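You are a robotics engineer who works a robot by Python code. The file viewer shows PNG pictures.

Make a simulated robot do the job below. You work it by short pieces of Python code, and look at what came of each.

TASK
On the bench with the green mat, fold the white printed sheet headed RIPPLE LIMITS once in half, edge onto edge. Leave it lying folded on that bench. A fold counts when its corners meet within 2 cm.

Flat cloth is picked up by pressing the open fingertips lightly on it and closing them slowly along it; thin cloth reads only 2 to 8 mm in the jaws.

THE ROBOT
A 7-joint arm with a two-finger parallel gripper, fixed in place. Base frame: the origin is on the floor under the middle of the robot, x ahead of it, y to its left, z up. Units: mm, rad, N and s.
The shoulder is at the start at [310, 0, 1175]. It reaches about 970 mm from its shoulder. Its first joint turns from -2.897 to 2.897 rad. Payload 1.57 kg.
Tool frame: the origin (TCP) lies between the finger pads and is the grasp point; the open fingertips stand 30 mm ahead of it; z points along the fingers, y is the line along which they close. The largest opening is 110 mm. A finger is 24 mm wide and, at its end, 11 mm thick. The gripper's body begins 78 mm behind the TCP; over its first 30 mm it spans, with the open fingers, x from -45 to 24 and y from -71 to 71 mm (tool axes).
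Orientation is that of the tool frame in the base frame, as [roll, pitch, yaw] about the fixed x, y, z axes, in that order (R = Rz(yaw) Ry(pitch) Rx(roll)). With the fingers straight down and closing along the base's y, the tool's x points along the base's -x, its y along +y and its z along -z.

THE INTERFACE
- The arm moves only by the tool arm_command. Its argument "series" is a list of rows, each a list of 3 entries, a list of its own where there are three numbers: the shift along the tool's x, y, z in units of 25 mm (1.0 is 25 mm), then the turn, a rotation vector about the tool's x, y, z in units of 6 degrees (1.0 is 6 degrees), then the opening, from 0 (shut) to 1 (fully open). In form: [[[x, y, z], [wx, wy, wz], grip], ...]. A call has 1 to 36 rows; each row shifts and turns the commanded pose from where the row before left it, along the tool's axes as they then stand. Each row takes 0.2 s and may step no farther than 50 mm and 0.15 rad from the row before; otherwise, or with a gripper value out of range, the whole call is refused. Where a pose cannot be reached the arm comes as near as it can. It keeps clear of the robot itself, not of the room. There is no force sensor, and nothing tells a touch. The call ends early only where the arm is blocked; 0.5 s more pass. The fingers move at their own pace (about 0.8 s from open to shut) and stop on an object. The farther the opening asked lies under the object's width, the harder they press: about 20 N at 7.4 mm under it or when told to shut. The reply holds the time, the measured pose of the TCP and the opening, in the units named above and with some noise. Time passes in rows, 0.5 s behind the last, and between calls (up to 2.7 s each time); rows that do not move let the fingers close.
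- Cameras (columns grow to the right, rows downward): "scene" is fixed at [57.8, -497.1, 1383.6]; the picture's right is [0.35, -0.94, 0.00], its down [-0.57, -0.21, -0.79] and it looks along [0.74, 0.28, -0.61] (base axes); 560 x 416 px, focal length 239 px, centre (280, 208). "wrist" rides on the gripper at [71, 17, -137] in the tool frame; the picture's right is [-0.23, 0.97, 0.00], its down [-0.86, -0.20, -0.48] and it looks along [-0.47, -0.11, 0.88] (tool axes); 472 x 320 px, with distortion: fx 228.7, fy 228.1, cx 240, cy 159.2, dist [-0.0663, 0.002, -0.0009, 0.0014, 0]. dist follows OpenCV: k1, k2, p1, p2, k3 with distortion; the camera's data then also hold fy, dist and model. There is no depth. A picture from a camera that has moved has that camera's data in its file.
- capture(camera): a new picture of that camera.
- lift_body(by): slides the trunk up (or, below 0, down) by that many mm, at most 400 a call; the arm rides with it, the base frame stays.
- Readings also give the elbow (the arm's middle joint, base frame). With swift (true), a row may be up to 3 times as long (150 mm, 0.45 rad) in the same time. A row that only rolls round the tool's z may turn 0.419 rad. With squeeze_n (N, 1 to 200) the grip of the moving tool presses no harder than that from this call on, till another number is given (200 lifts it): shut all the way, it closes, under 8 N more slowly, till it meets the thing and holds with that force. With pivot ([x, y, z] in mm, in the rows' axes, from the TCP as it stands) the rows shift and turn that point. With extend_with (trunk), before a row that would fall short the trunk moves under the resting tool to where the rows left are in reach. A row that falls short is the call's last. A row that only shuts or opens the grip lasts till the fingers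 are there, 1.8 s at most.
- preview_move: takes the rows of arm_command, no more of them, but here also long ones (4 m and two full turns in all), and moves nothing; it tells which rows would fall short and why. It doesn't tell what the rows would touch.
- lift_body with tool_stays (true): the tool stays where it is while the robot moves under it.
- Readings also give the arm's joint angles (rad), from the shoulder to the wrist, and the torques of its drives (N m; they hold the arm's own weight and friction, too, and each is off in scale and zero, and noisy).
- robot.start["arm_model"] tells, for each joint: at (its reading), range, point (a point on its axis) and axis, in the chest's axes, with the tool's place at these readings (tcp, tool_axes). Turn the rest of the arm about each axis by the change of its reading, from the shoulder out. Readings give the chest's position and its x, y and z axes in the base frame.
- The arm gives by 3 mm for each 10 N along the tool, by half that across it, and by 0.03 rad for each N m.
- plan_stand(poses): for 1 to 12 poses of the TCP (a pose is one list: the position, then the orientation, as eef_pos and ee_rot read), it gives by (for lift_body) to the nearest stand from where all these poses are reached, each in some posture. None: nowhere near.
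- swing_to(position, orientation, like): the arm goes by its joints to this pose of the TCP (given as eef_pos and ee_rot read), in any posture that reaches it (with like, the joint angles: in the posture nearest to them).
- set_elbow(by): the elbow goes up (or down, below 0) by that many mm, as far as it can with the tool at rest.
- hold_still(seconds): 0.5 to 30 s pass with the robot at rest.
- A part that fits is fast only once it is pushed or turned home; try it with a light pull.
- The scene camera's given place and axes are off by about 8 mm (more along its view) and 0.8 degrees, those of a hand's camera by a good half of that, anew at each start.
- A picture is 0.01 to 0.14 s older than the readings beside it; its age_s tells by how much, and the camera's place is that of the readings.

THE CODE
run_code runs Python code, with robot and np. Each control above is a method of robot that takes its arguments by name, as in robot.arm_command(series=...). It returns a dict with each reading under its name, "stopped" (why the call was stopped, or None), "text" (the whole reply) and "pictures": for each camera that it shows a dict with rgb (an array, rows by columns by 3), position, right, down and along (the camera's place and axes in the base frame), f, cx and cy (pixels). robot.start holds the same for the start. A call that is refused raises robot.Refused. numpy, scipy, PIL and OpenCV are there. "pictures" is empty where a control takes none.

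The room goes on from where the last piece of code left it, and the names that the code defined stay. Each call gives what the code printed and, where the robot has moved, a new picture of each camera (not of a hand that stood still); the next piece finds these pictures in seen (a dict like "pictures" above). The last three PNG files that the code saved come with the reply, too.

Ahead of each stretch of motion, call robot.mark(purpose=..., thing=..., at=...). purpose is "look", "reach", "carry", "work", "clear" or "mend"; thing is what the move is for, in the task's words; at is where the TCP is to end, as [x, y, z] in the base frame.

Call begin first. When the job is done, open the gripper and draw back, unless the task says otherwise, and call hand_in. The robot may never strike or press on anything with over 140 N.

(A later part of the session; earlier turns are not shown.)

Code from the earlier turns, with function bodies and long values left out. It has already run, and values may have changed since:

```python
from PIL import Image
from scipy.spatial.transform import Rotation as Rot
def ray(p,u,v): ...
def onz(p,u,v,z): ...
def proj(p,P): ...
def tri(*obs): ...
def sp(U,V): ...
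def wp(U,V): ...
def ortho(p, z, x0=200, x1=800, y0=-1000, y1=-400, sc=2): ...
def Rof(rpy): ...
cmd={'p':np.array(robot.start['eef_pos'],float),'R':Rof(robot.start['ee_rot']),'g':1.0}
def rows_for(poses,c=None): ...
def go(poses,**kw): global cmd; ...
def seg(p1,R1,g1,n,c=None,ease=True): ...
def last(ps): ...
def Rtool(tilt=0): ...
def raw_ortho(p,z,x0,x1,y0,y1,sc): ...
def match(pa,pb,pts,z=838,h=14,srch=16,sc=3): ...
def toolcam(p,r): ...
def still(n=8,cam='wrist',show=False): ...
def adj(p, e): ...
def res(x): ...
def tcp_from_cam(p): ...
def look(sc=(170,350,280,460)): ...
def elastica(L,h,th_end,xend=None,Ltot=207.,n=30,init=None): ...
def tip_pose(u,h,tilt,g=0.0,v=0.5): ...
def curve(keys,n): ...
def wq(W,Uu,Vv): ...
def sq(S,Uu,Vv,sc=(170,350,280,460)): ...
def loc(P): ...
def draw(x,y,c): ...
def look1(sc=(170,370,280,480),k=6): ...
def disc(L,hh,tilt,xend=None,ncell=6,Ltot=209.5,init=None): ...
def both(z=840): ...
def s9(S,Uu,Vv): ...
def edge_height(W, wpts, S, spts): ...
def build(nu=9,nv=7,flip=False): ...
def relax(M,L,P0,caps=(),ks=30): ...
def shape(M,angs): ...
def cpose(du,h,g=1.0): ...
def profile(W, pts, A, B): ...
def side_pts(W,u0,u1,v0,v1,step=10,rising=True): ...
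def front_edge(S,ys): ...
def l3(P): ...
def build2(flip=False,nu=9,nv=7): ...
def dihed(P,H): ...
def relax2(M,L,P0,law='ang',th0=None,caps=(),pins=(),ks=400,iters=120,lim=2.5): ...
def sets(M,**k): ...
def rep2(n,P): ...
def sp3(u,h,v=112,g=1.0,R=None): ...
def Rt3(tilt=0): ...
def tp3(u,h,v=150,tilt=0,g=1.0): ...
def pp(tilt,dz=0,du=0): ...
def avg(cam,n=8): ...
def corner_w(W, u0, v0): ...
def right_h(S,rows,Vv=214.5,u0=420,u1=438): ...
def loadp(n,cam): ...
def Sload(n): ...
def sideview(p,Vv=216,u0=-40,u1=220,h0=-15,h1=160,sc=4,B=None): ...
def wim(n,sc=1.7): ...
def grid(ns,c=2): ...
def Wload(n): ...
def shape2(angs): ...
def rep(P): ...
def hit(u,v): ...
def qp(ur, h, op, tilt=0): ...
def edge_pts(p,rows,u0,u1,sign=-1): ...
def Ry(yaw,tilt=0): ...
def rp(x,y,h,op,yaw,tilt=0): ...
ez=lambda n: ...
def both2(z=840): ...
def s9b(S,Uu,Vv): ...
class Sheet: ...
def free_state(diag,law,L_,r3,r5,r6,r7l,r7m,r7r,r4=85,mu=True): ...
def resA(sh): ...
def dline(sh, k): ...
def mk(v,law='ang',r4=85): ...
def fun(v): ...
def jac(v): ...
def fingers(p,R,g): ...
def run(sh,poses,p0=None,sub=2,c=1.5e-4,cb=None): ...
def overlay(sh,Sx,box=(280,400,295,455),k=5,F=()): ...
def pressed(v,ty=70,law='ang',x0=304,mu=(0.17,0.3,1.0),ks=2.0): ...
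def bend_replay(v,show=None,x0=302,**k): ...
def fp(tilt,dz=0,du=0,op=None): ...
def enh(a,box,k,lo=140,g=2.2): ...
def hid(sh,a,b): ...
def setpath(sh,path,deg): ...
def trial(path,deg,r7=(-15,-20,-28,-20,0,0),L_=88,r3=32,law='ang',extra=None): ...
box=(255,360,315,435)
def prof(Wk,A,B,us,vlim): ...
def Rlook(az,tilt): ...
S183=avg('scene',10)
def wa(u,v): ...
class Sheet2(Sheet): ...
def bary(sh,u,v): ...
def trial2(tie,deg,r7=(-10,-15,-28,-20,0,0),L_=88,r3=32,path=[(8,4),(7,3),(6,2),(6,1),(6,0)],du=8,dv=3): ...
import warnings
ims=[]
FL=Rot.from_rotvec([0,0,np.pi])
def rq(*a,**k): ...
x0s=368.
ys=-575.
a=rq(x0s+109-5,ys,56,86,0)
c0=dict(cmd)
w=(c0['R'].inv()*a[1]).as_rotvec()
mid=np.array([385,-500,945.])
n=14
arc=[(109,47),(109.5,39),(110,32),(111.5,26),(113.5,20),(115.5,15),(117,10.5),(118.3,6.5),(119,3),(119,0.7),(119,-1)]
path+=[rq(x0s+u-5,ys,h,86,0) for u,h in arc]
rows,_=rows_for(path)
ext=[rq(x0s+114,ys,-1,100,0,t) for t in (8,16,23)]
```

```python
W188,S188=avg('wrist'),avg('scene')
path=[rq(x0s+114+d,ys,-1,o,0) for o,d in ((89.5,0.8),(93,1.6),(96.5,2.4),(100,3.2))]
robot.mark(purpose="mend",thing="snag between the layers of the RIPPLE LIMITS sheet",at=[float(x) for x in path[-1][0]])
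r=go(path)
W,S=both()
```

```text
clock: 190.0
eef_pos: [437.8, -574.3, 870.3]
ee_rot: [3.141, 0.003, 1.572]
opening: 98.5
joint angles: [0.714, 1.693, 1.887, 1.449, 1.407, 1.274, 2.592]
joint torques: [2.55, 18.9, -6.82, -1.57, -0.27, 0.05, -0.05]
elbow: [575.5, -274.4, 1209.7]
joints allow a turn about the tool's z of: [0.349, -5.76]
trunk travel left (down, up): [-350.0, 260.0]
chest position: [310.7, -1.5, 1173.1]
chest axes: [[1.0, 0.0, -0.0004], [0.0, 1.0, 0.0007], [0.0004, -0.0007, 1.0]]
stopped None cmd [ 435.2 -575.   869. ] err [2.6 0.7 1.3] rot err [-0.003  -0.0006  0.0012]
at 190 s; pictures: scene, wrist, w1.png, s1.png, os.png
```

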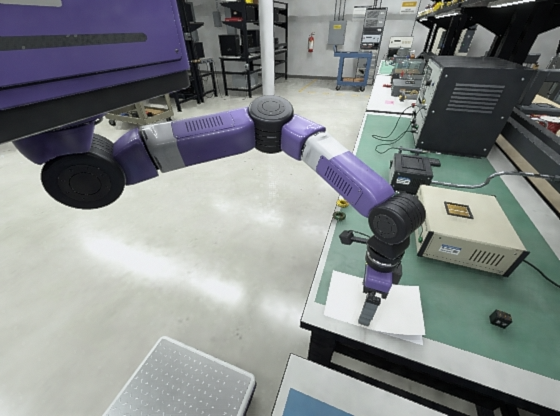

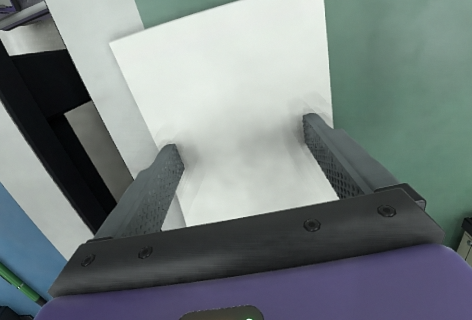

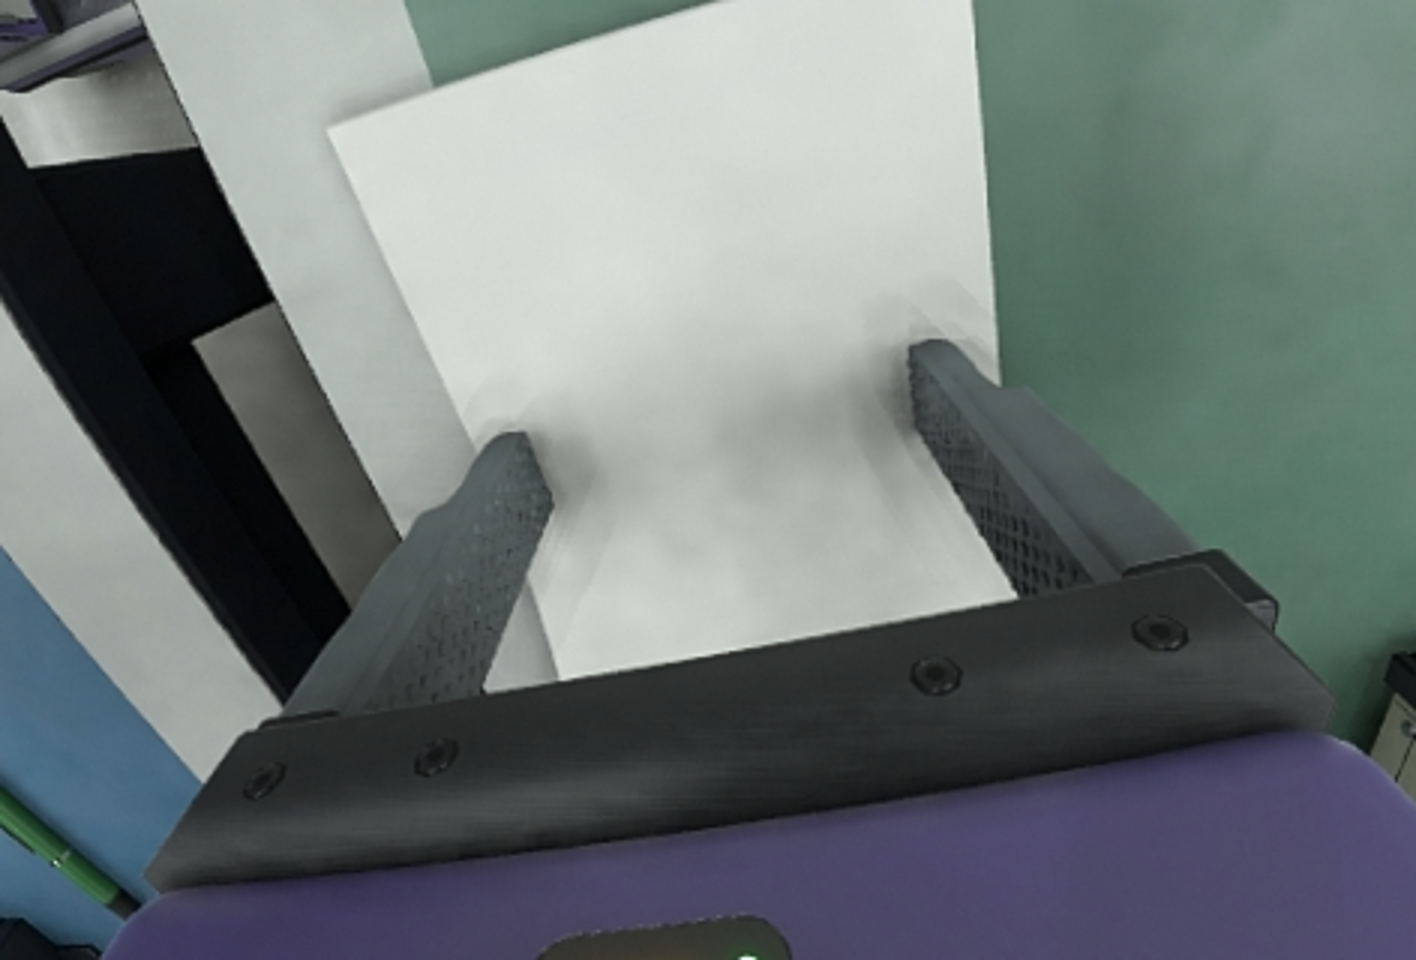

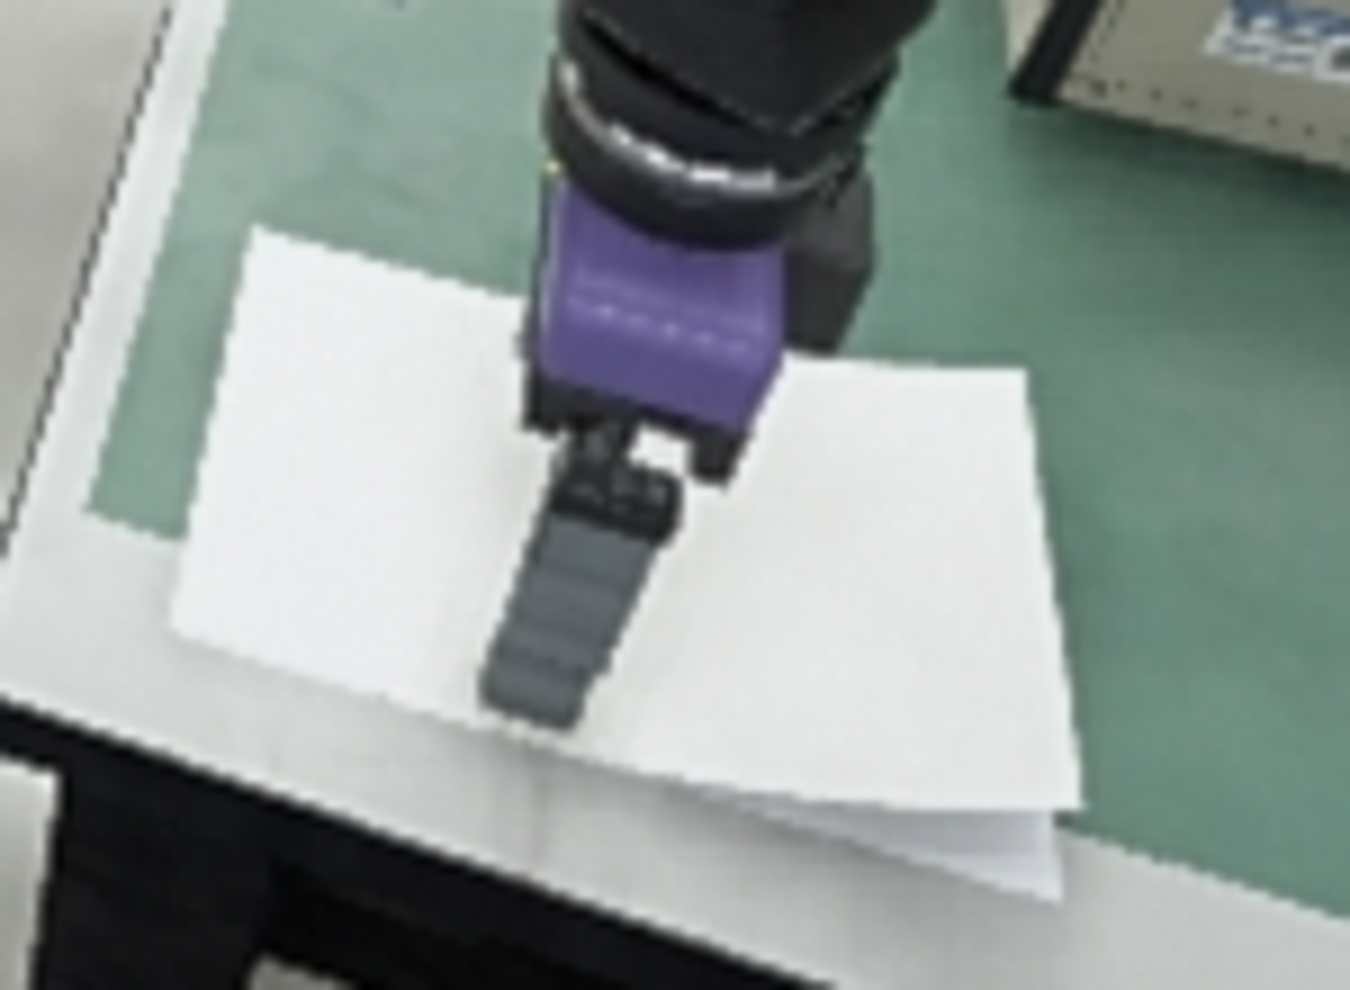

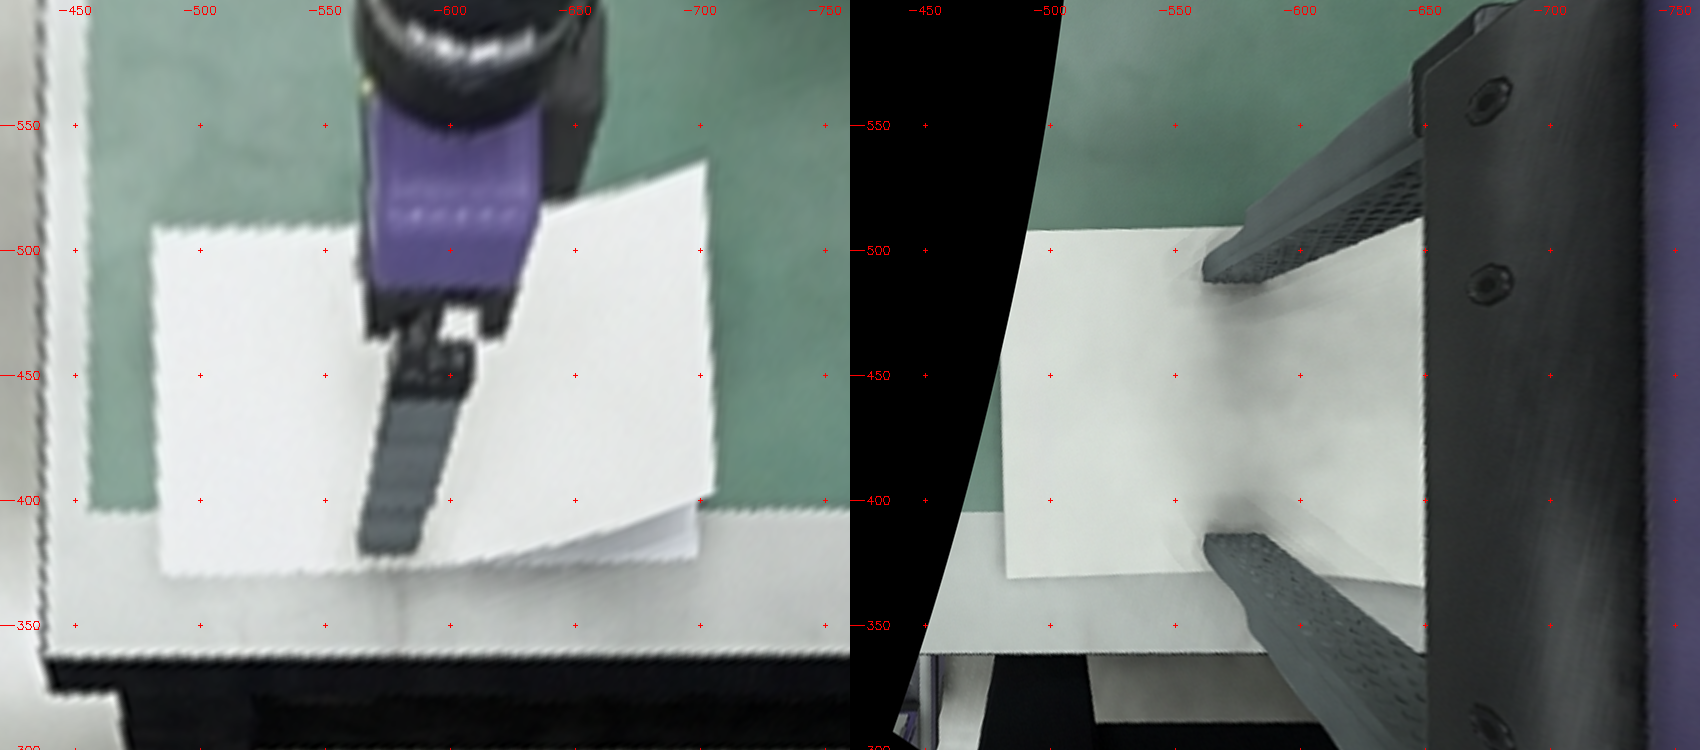

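```python
print(cmd)
W,S=both()
```

```text
{'p': array([ 435.2, -575. ,  869. ]), 'R': Rotation.from_matrix(array([[ 0.,  1., -0.],
                            [ 1.,  0.,  0.],
                            [ 0., -0., -1.]])), 'g': 0.9090909090909091}
at 190 s; pictures: w1.png, s1.png, os.png
```

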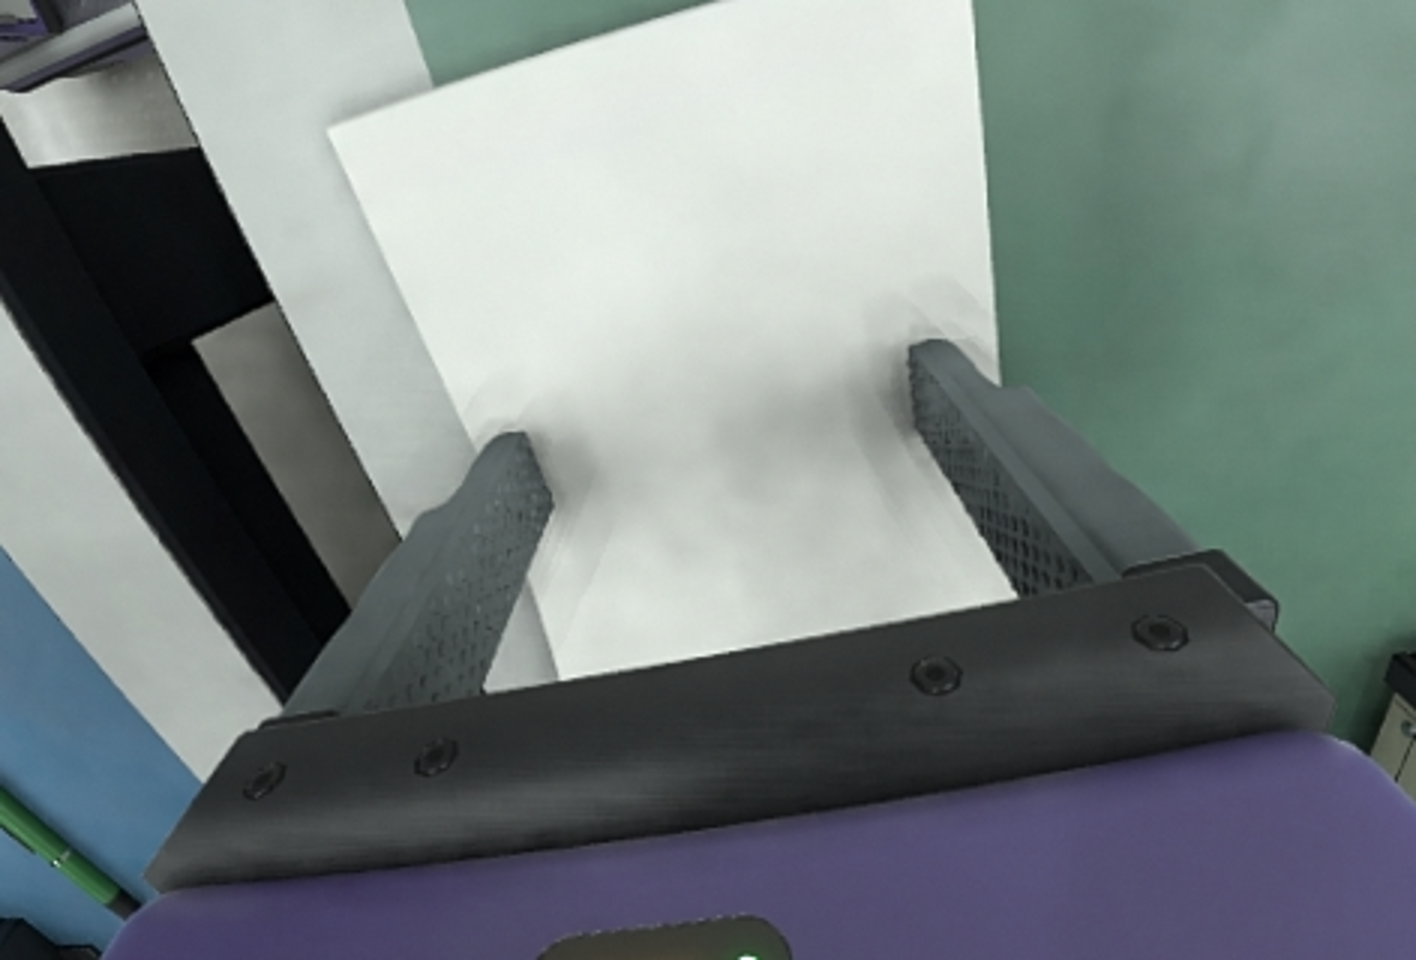

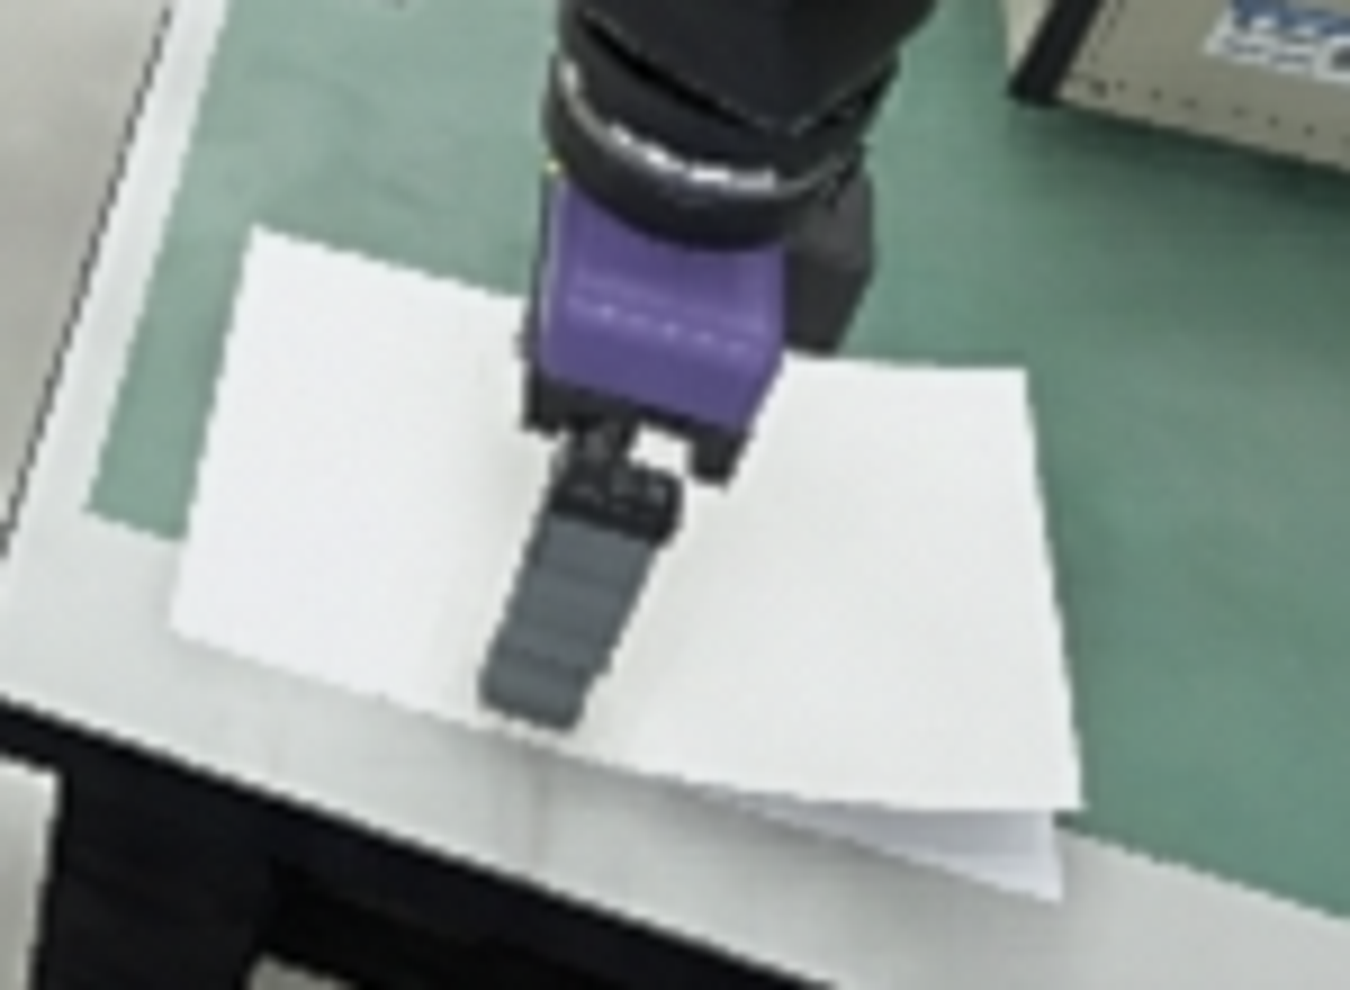

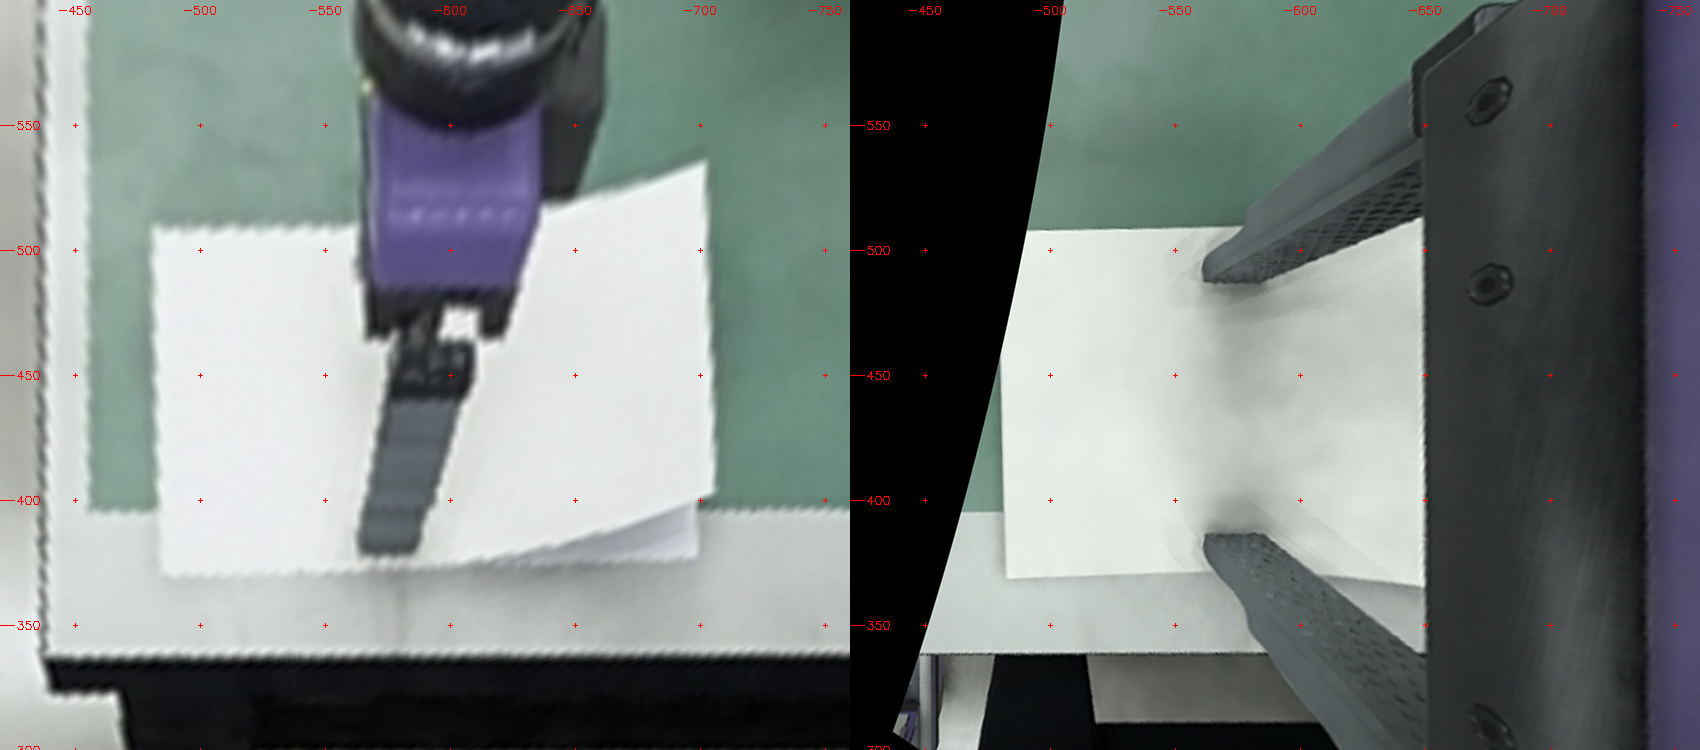

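```python
opn=100;yaw1=0;pv=np.array([376.2,-575,839.0])
def fq(*a,**k):
    p,R,g=fp(*a,**k);return (p,R*FL,g)
print(fq(0)[0],cmd['p'])
poses=[fq(23*t,1.1*t) for t in ez(11)]
robot.mark(purpose="clear",thing="white printed sheet RIPPLE LIMITS",at=[float(v) for v in fq(23,35)[0]])
r=go(poses)
W,S=both()
```

```text
[ 435.2 -575.   869. ] [ 435.2 -575.   869. ]
clock: 192.6
eef_pos: [418.2, -575.9, 891.2]
ee_rot: [2.747, 0.003, 1.565]
opening: 98.5
joint angles: [0.922, 1.808, 2.026, 1.51, 1.573, 1.424, 2.32]
joint torques: [2.99, 19.04, -6.36, -2.54, 0.08, 0.24, -0.1]
elbow: [508.6, -321.9, 1247.7]
joints allow a turn about the tool's z of: [0.698, -5.236]
trunk travel left (down, up): [-350.0, 260.0]
chest position: [310.6, -1.6, 1173.1]
chest axes: [[1.0, 0.0, -0.0003], [0.0, 1.0, 0.0008], [0.0003, -0.0008, 1.0]]
stopped None cmd [ 418.8 -575.   890.8] err [-0.6 -0.9  0.4] rot err [-0.003   0.0068 -0.0058]
at 193 s; pictures: scene, wrist, w1.png, s1.png, os.png
```

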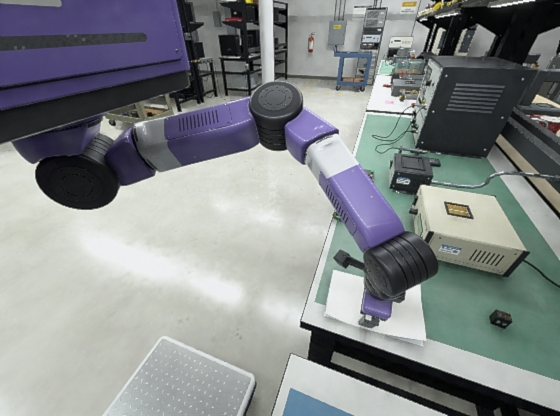

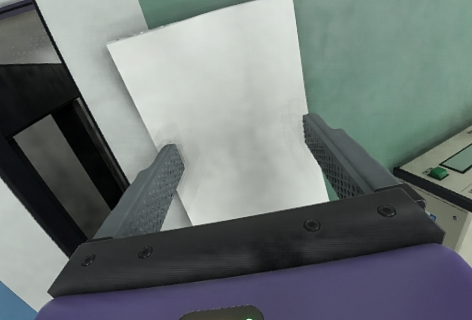

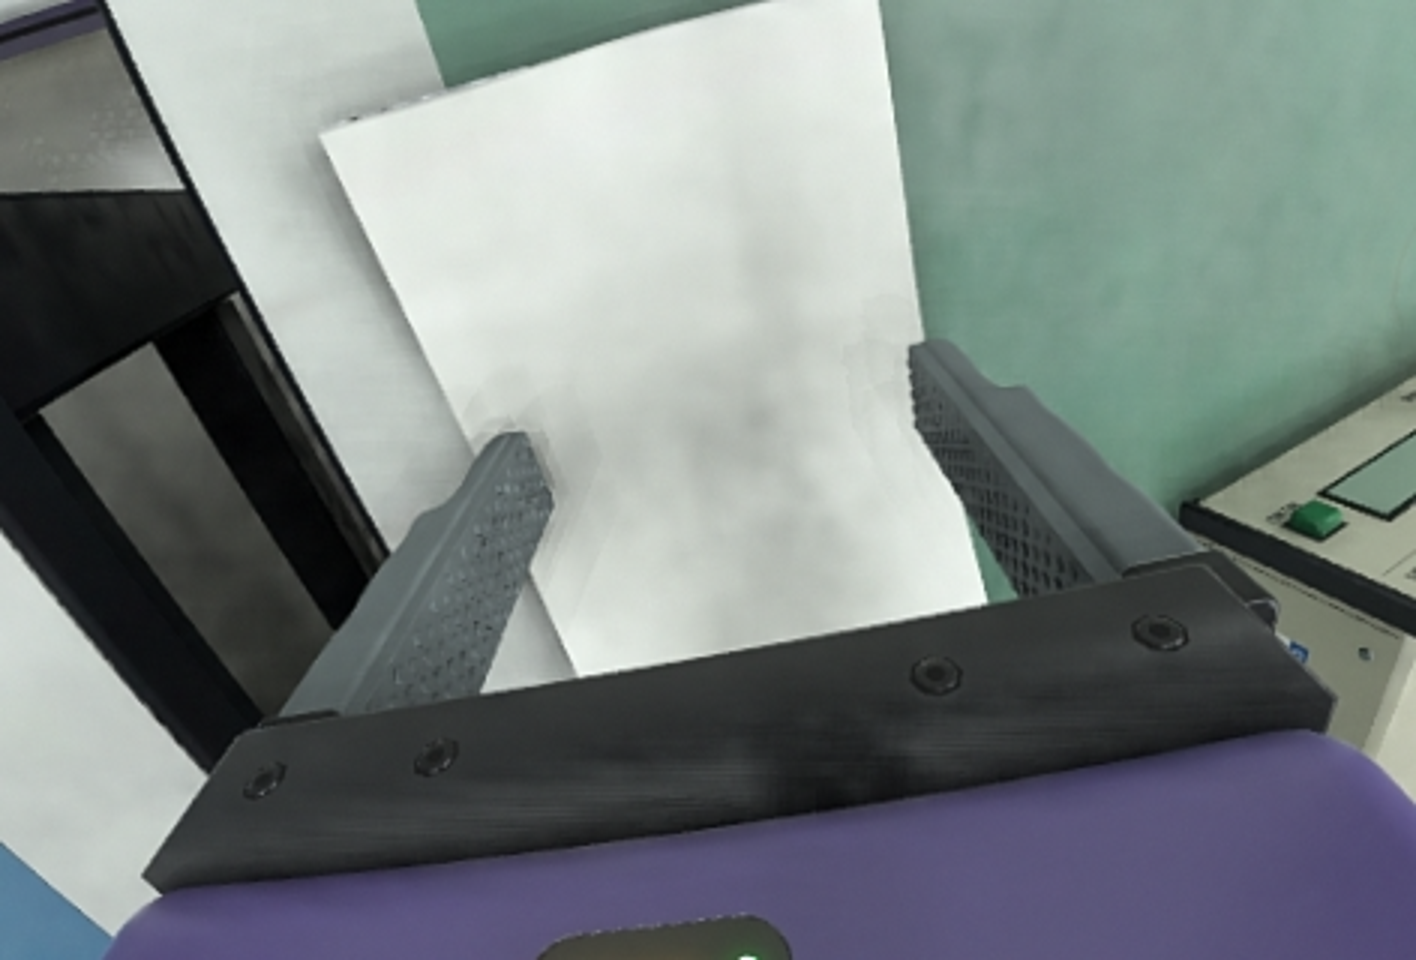

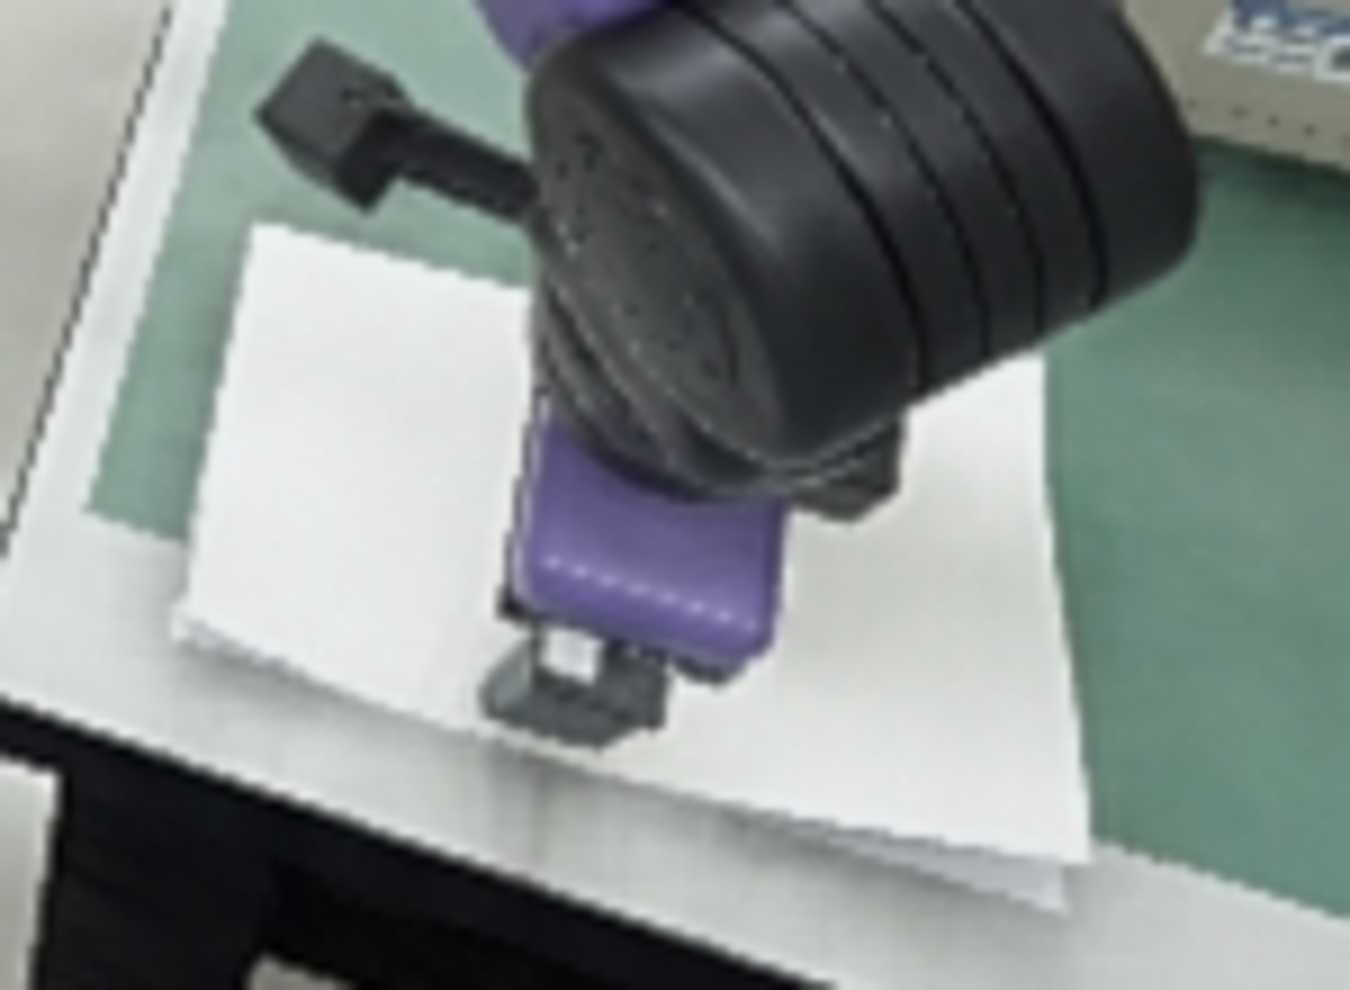

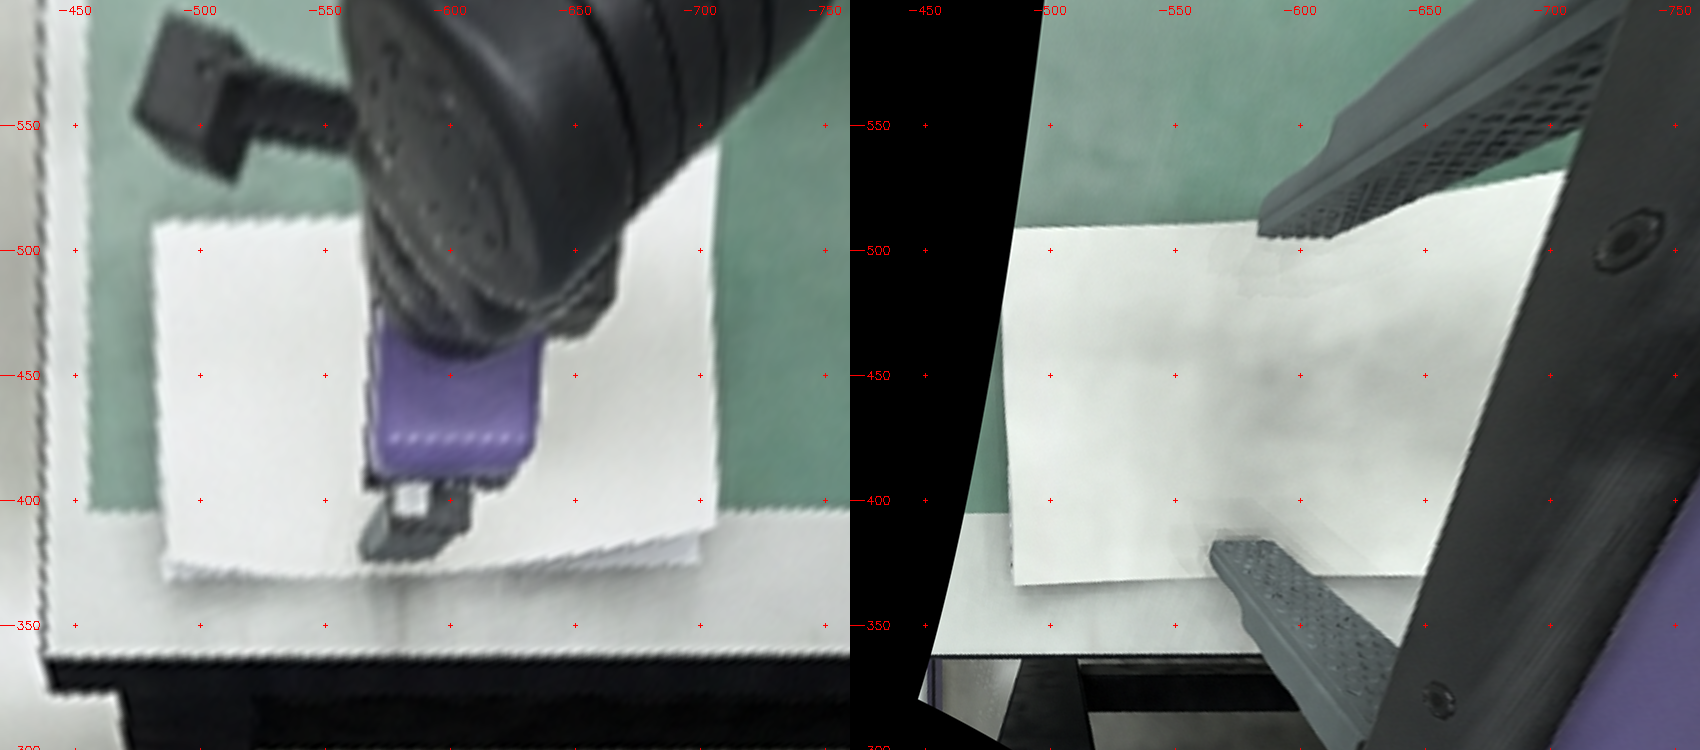

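```python
poses=[fq(23,1.1+(34-1.1)*t) for t in ez(16)]
r=go(poses)
W,S=both()
```

```text
clock: 196.4
eef_pos: [418.1, -575.5, 923.8]
ee_rot: [2.74, 0.002, 1.564]
opening: 99.7
joint angles: [0.909, 1.857, 1.995, 1.525, 1.538, 1.459, 2.335]
joint torques: [1.79, 21.68, -8.47, -3.86, 0.27, 0.58, 0.06]
elbow: [507.0, -315.1, 1268.1]
joints allow a turn about the tool's z of: [0.524, -5.236]
trunk travel left (down, up): [-350.0, 260.0]
chest position: [310.7, -1.8, 1173.1]
chest axes: [[1.0, 0.0, -0.0004], [0.0, 1.0, 0.0009], [0.0004, -0.0009, 1.0]]
stopped None cmd [ 418.8 -575.   923.7] err [-0.7 -0.5  0.1] rot err [-0.002  -0.0002 -0.0068]
at 196 s; pictures: scene, wrist, w1.png, s1.png, os.png
```

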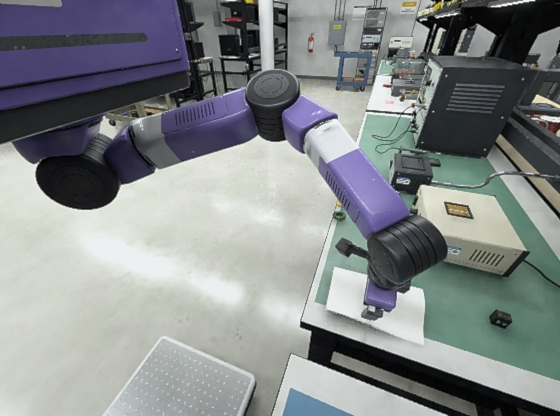

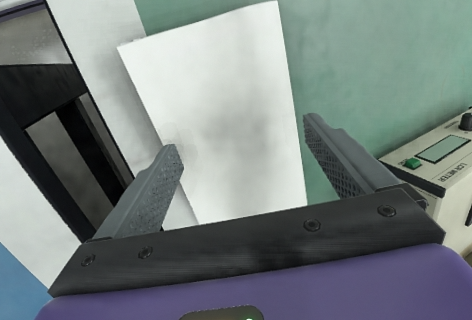

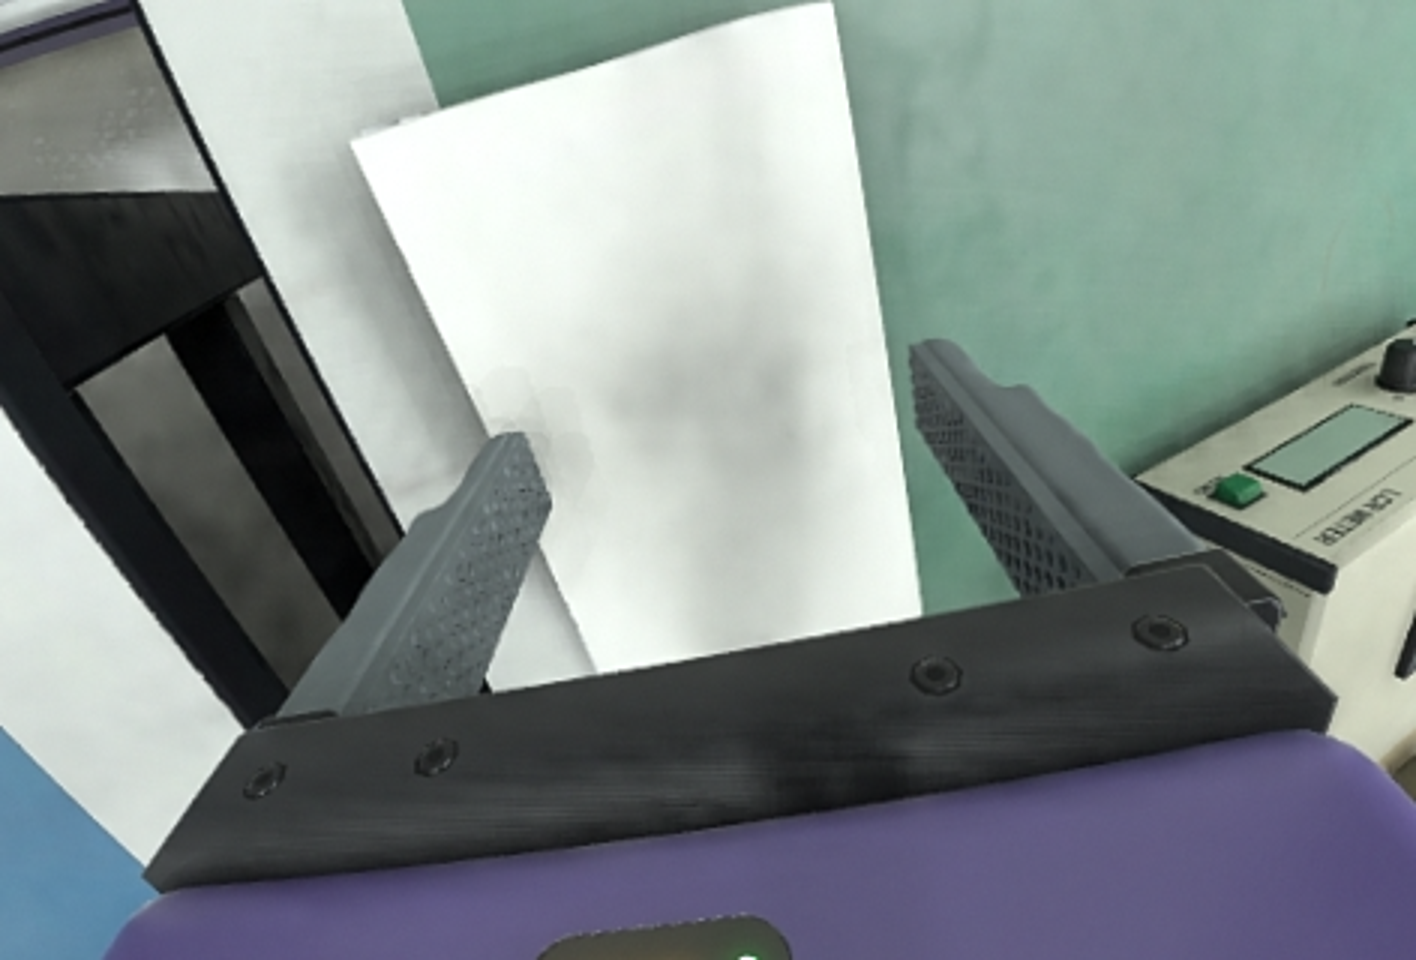

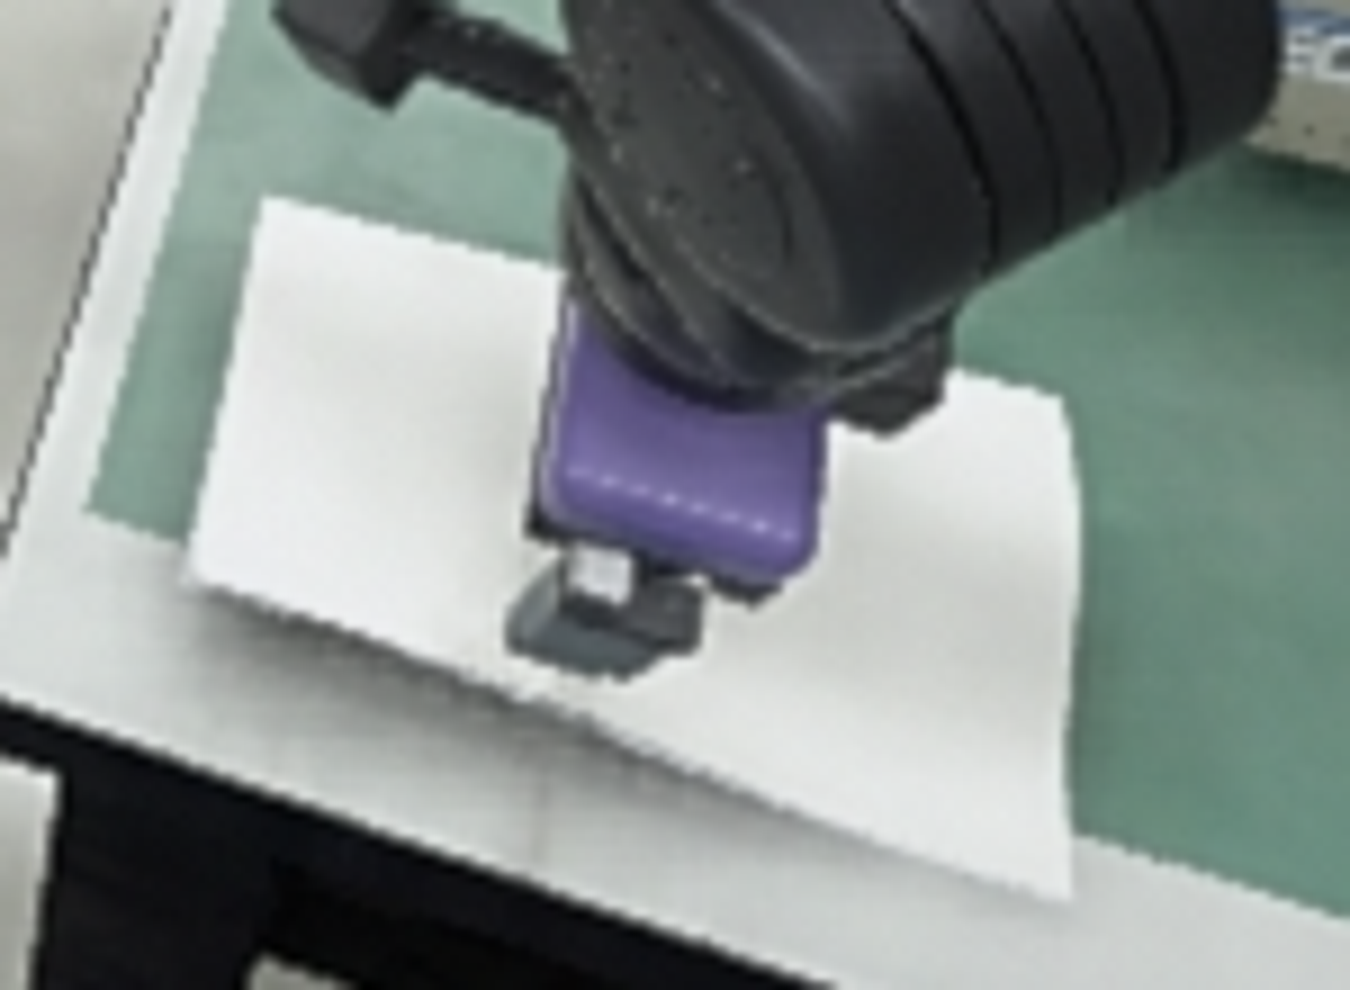

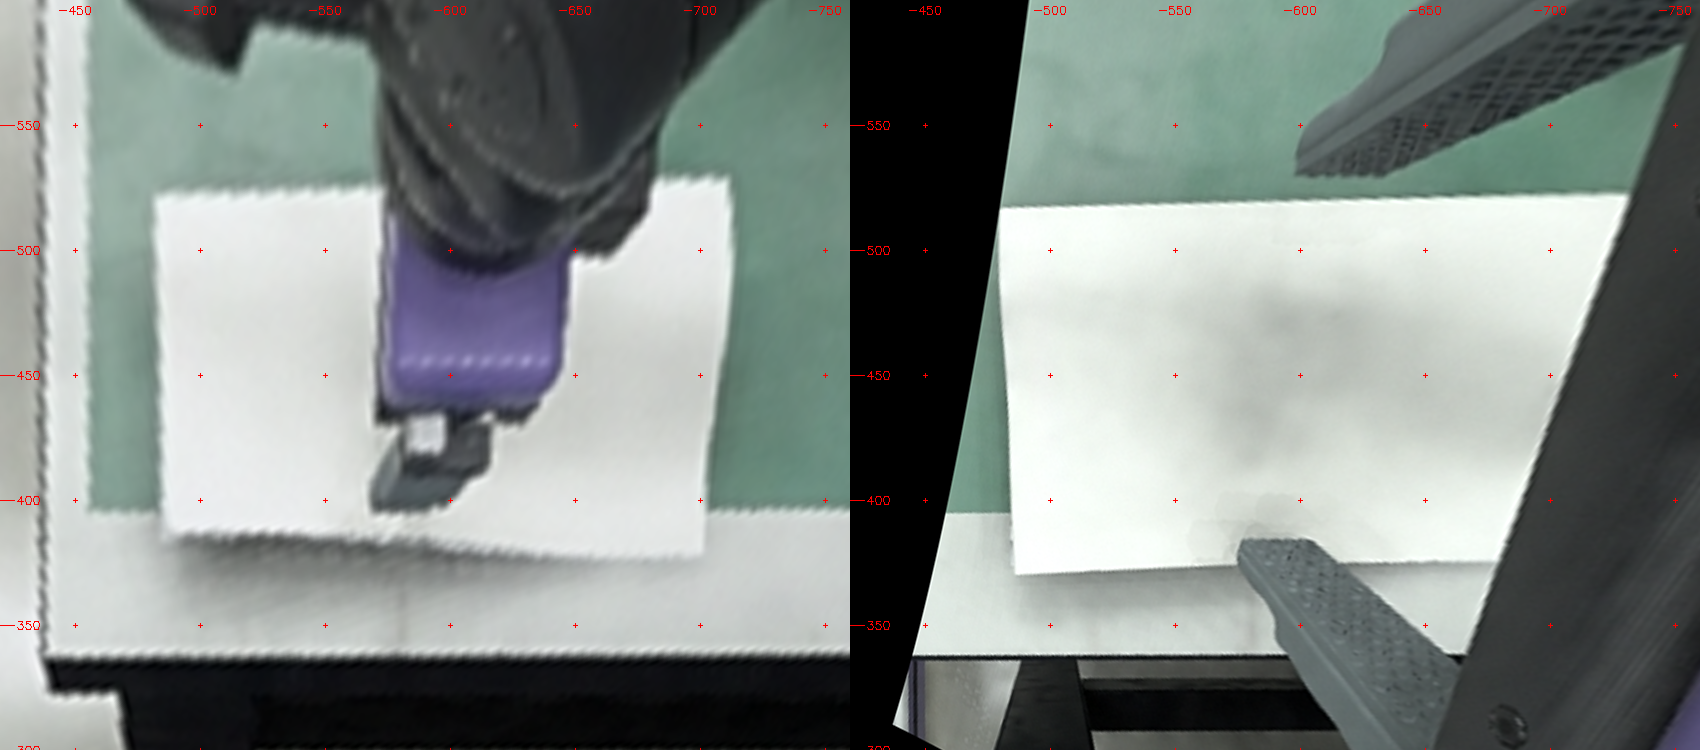

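```python
W=avg('wrist',16);S=avg('scene',24)
def crop(P,u0,v0,u1,v1,k,lo=None,hi=None):
    a=P['rgb'][v0:v1,u0:u1].astype(float)
    if lo is not None: a=np.clip((a-lo)/(hi-lo),0,1)*255
    return Image.fromarray(a.astype(np.uint8)).resize(((u1-u0)*k,(v1-v0)*k),Image.BICUBIC)
crop(W,100,20,170,80,14,120,255).save('a.png')
a=crop(S,315,295,355,325,20,100,255);b=crop(S,395,322,435,352,20,100,255)
Image.fromarray(np.hstack([np.array(a),np.array(b)])).save('b.png')
print('top left',tri(wq(W,350,143),s9(S,190,578)))
print('fold left',tri(wq(W,832,3),s9(S,262,198)))
print('right on table',onz(*s9(S,1072,897),841),onz(*s9(S,1072,897),850))
print(W['position'],S['position'])
```

```text
top left (array([ 371.67840594, -487.62725417,  864.27474436]), [0.4, 0.4])
fold left (array([ 505.99900038, -482.14472965,  857.23681576]), [0.1, 0.1])
right on table [ 378.91057761 -700.87474739  841.        ] [ 373.57478566 -697.49139593  850.        ]
[ 381.62389235 -501.14750775 1052.77647407] [  55.17129376 -495.59617009 1387.05831409]
at 196 s; pictures: a.png, b.png
```

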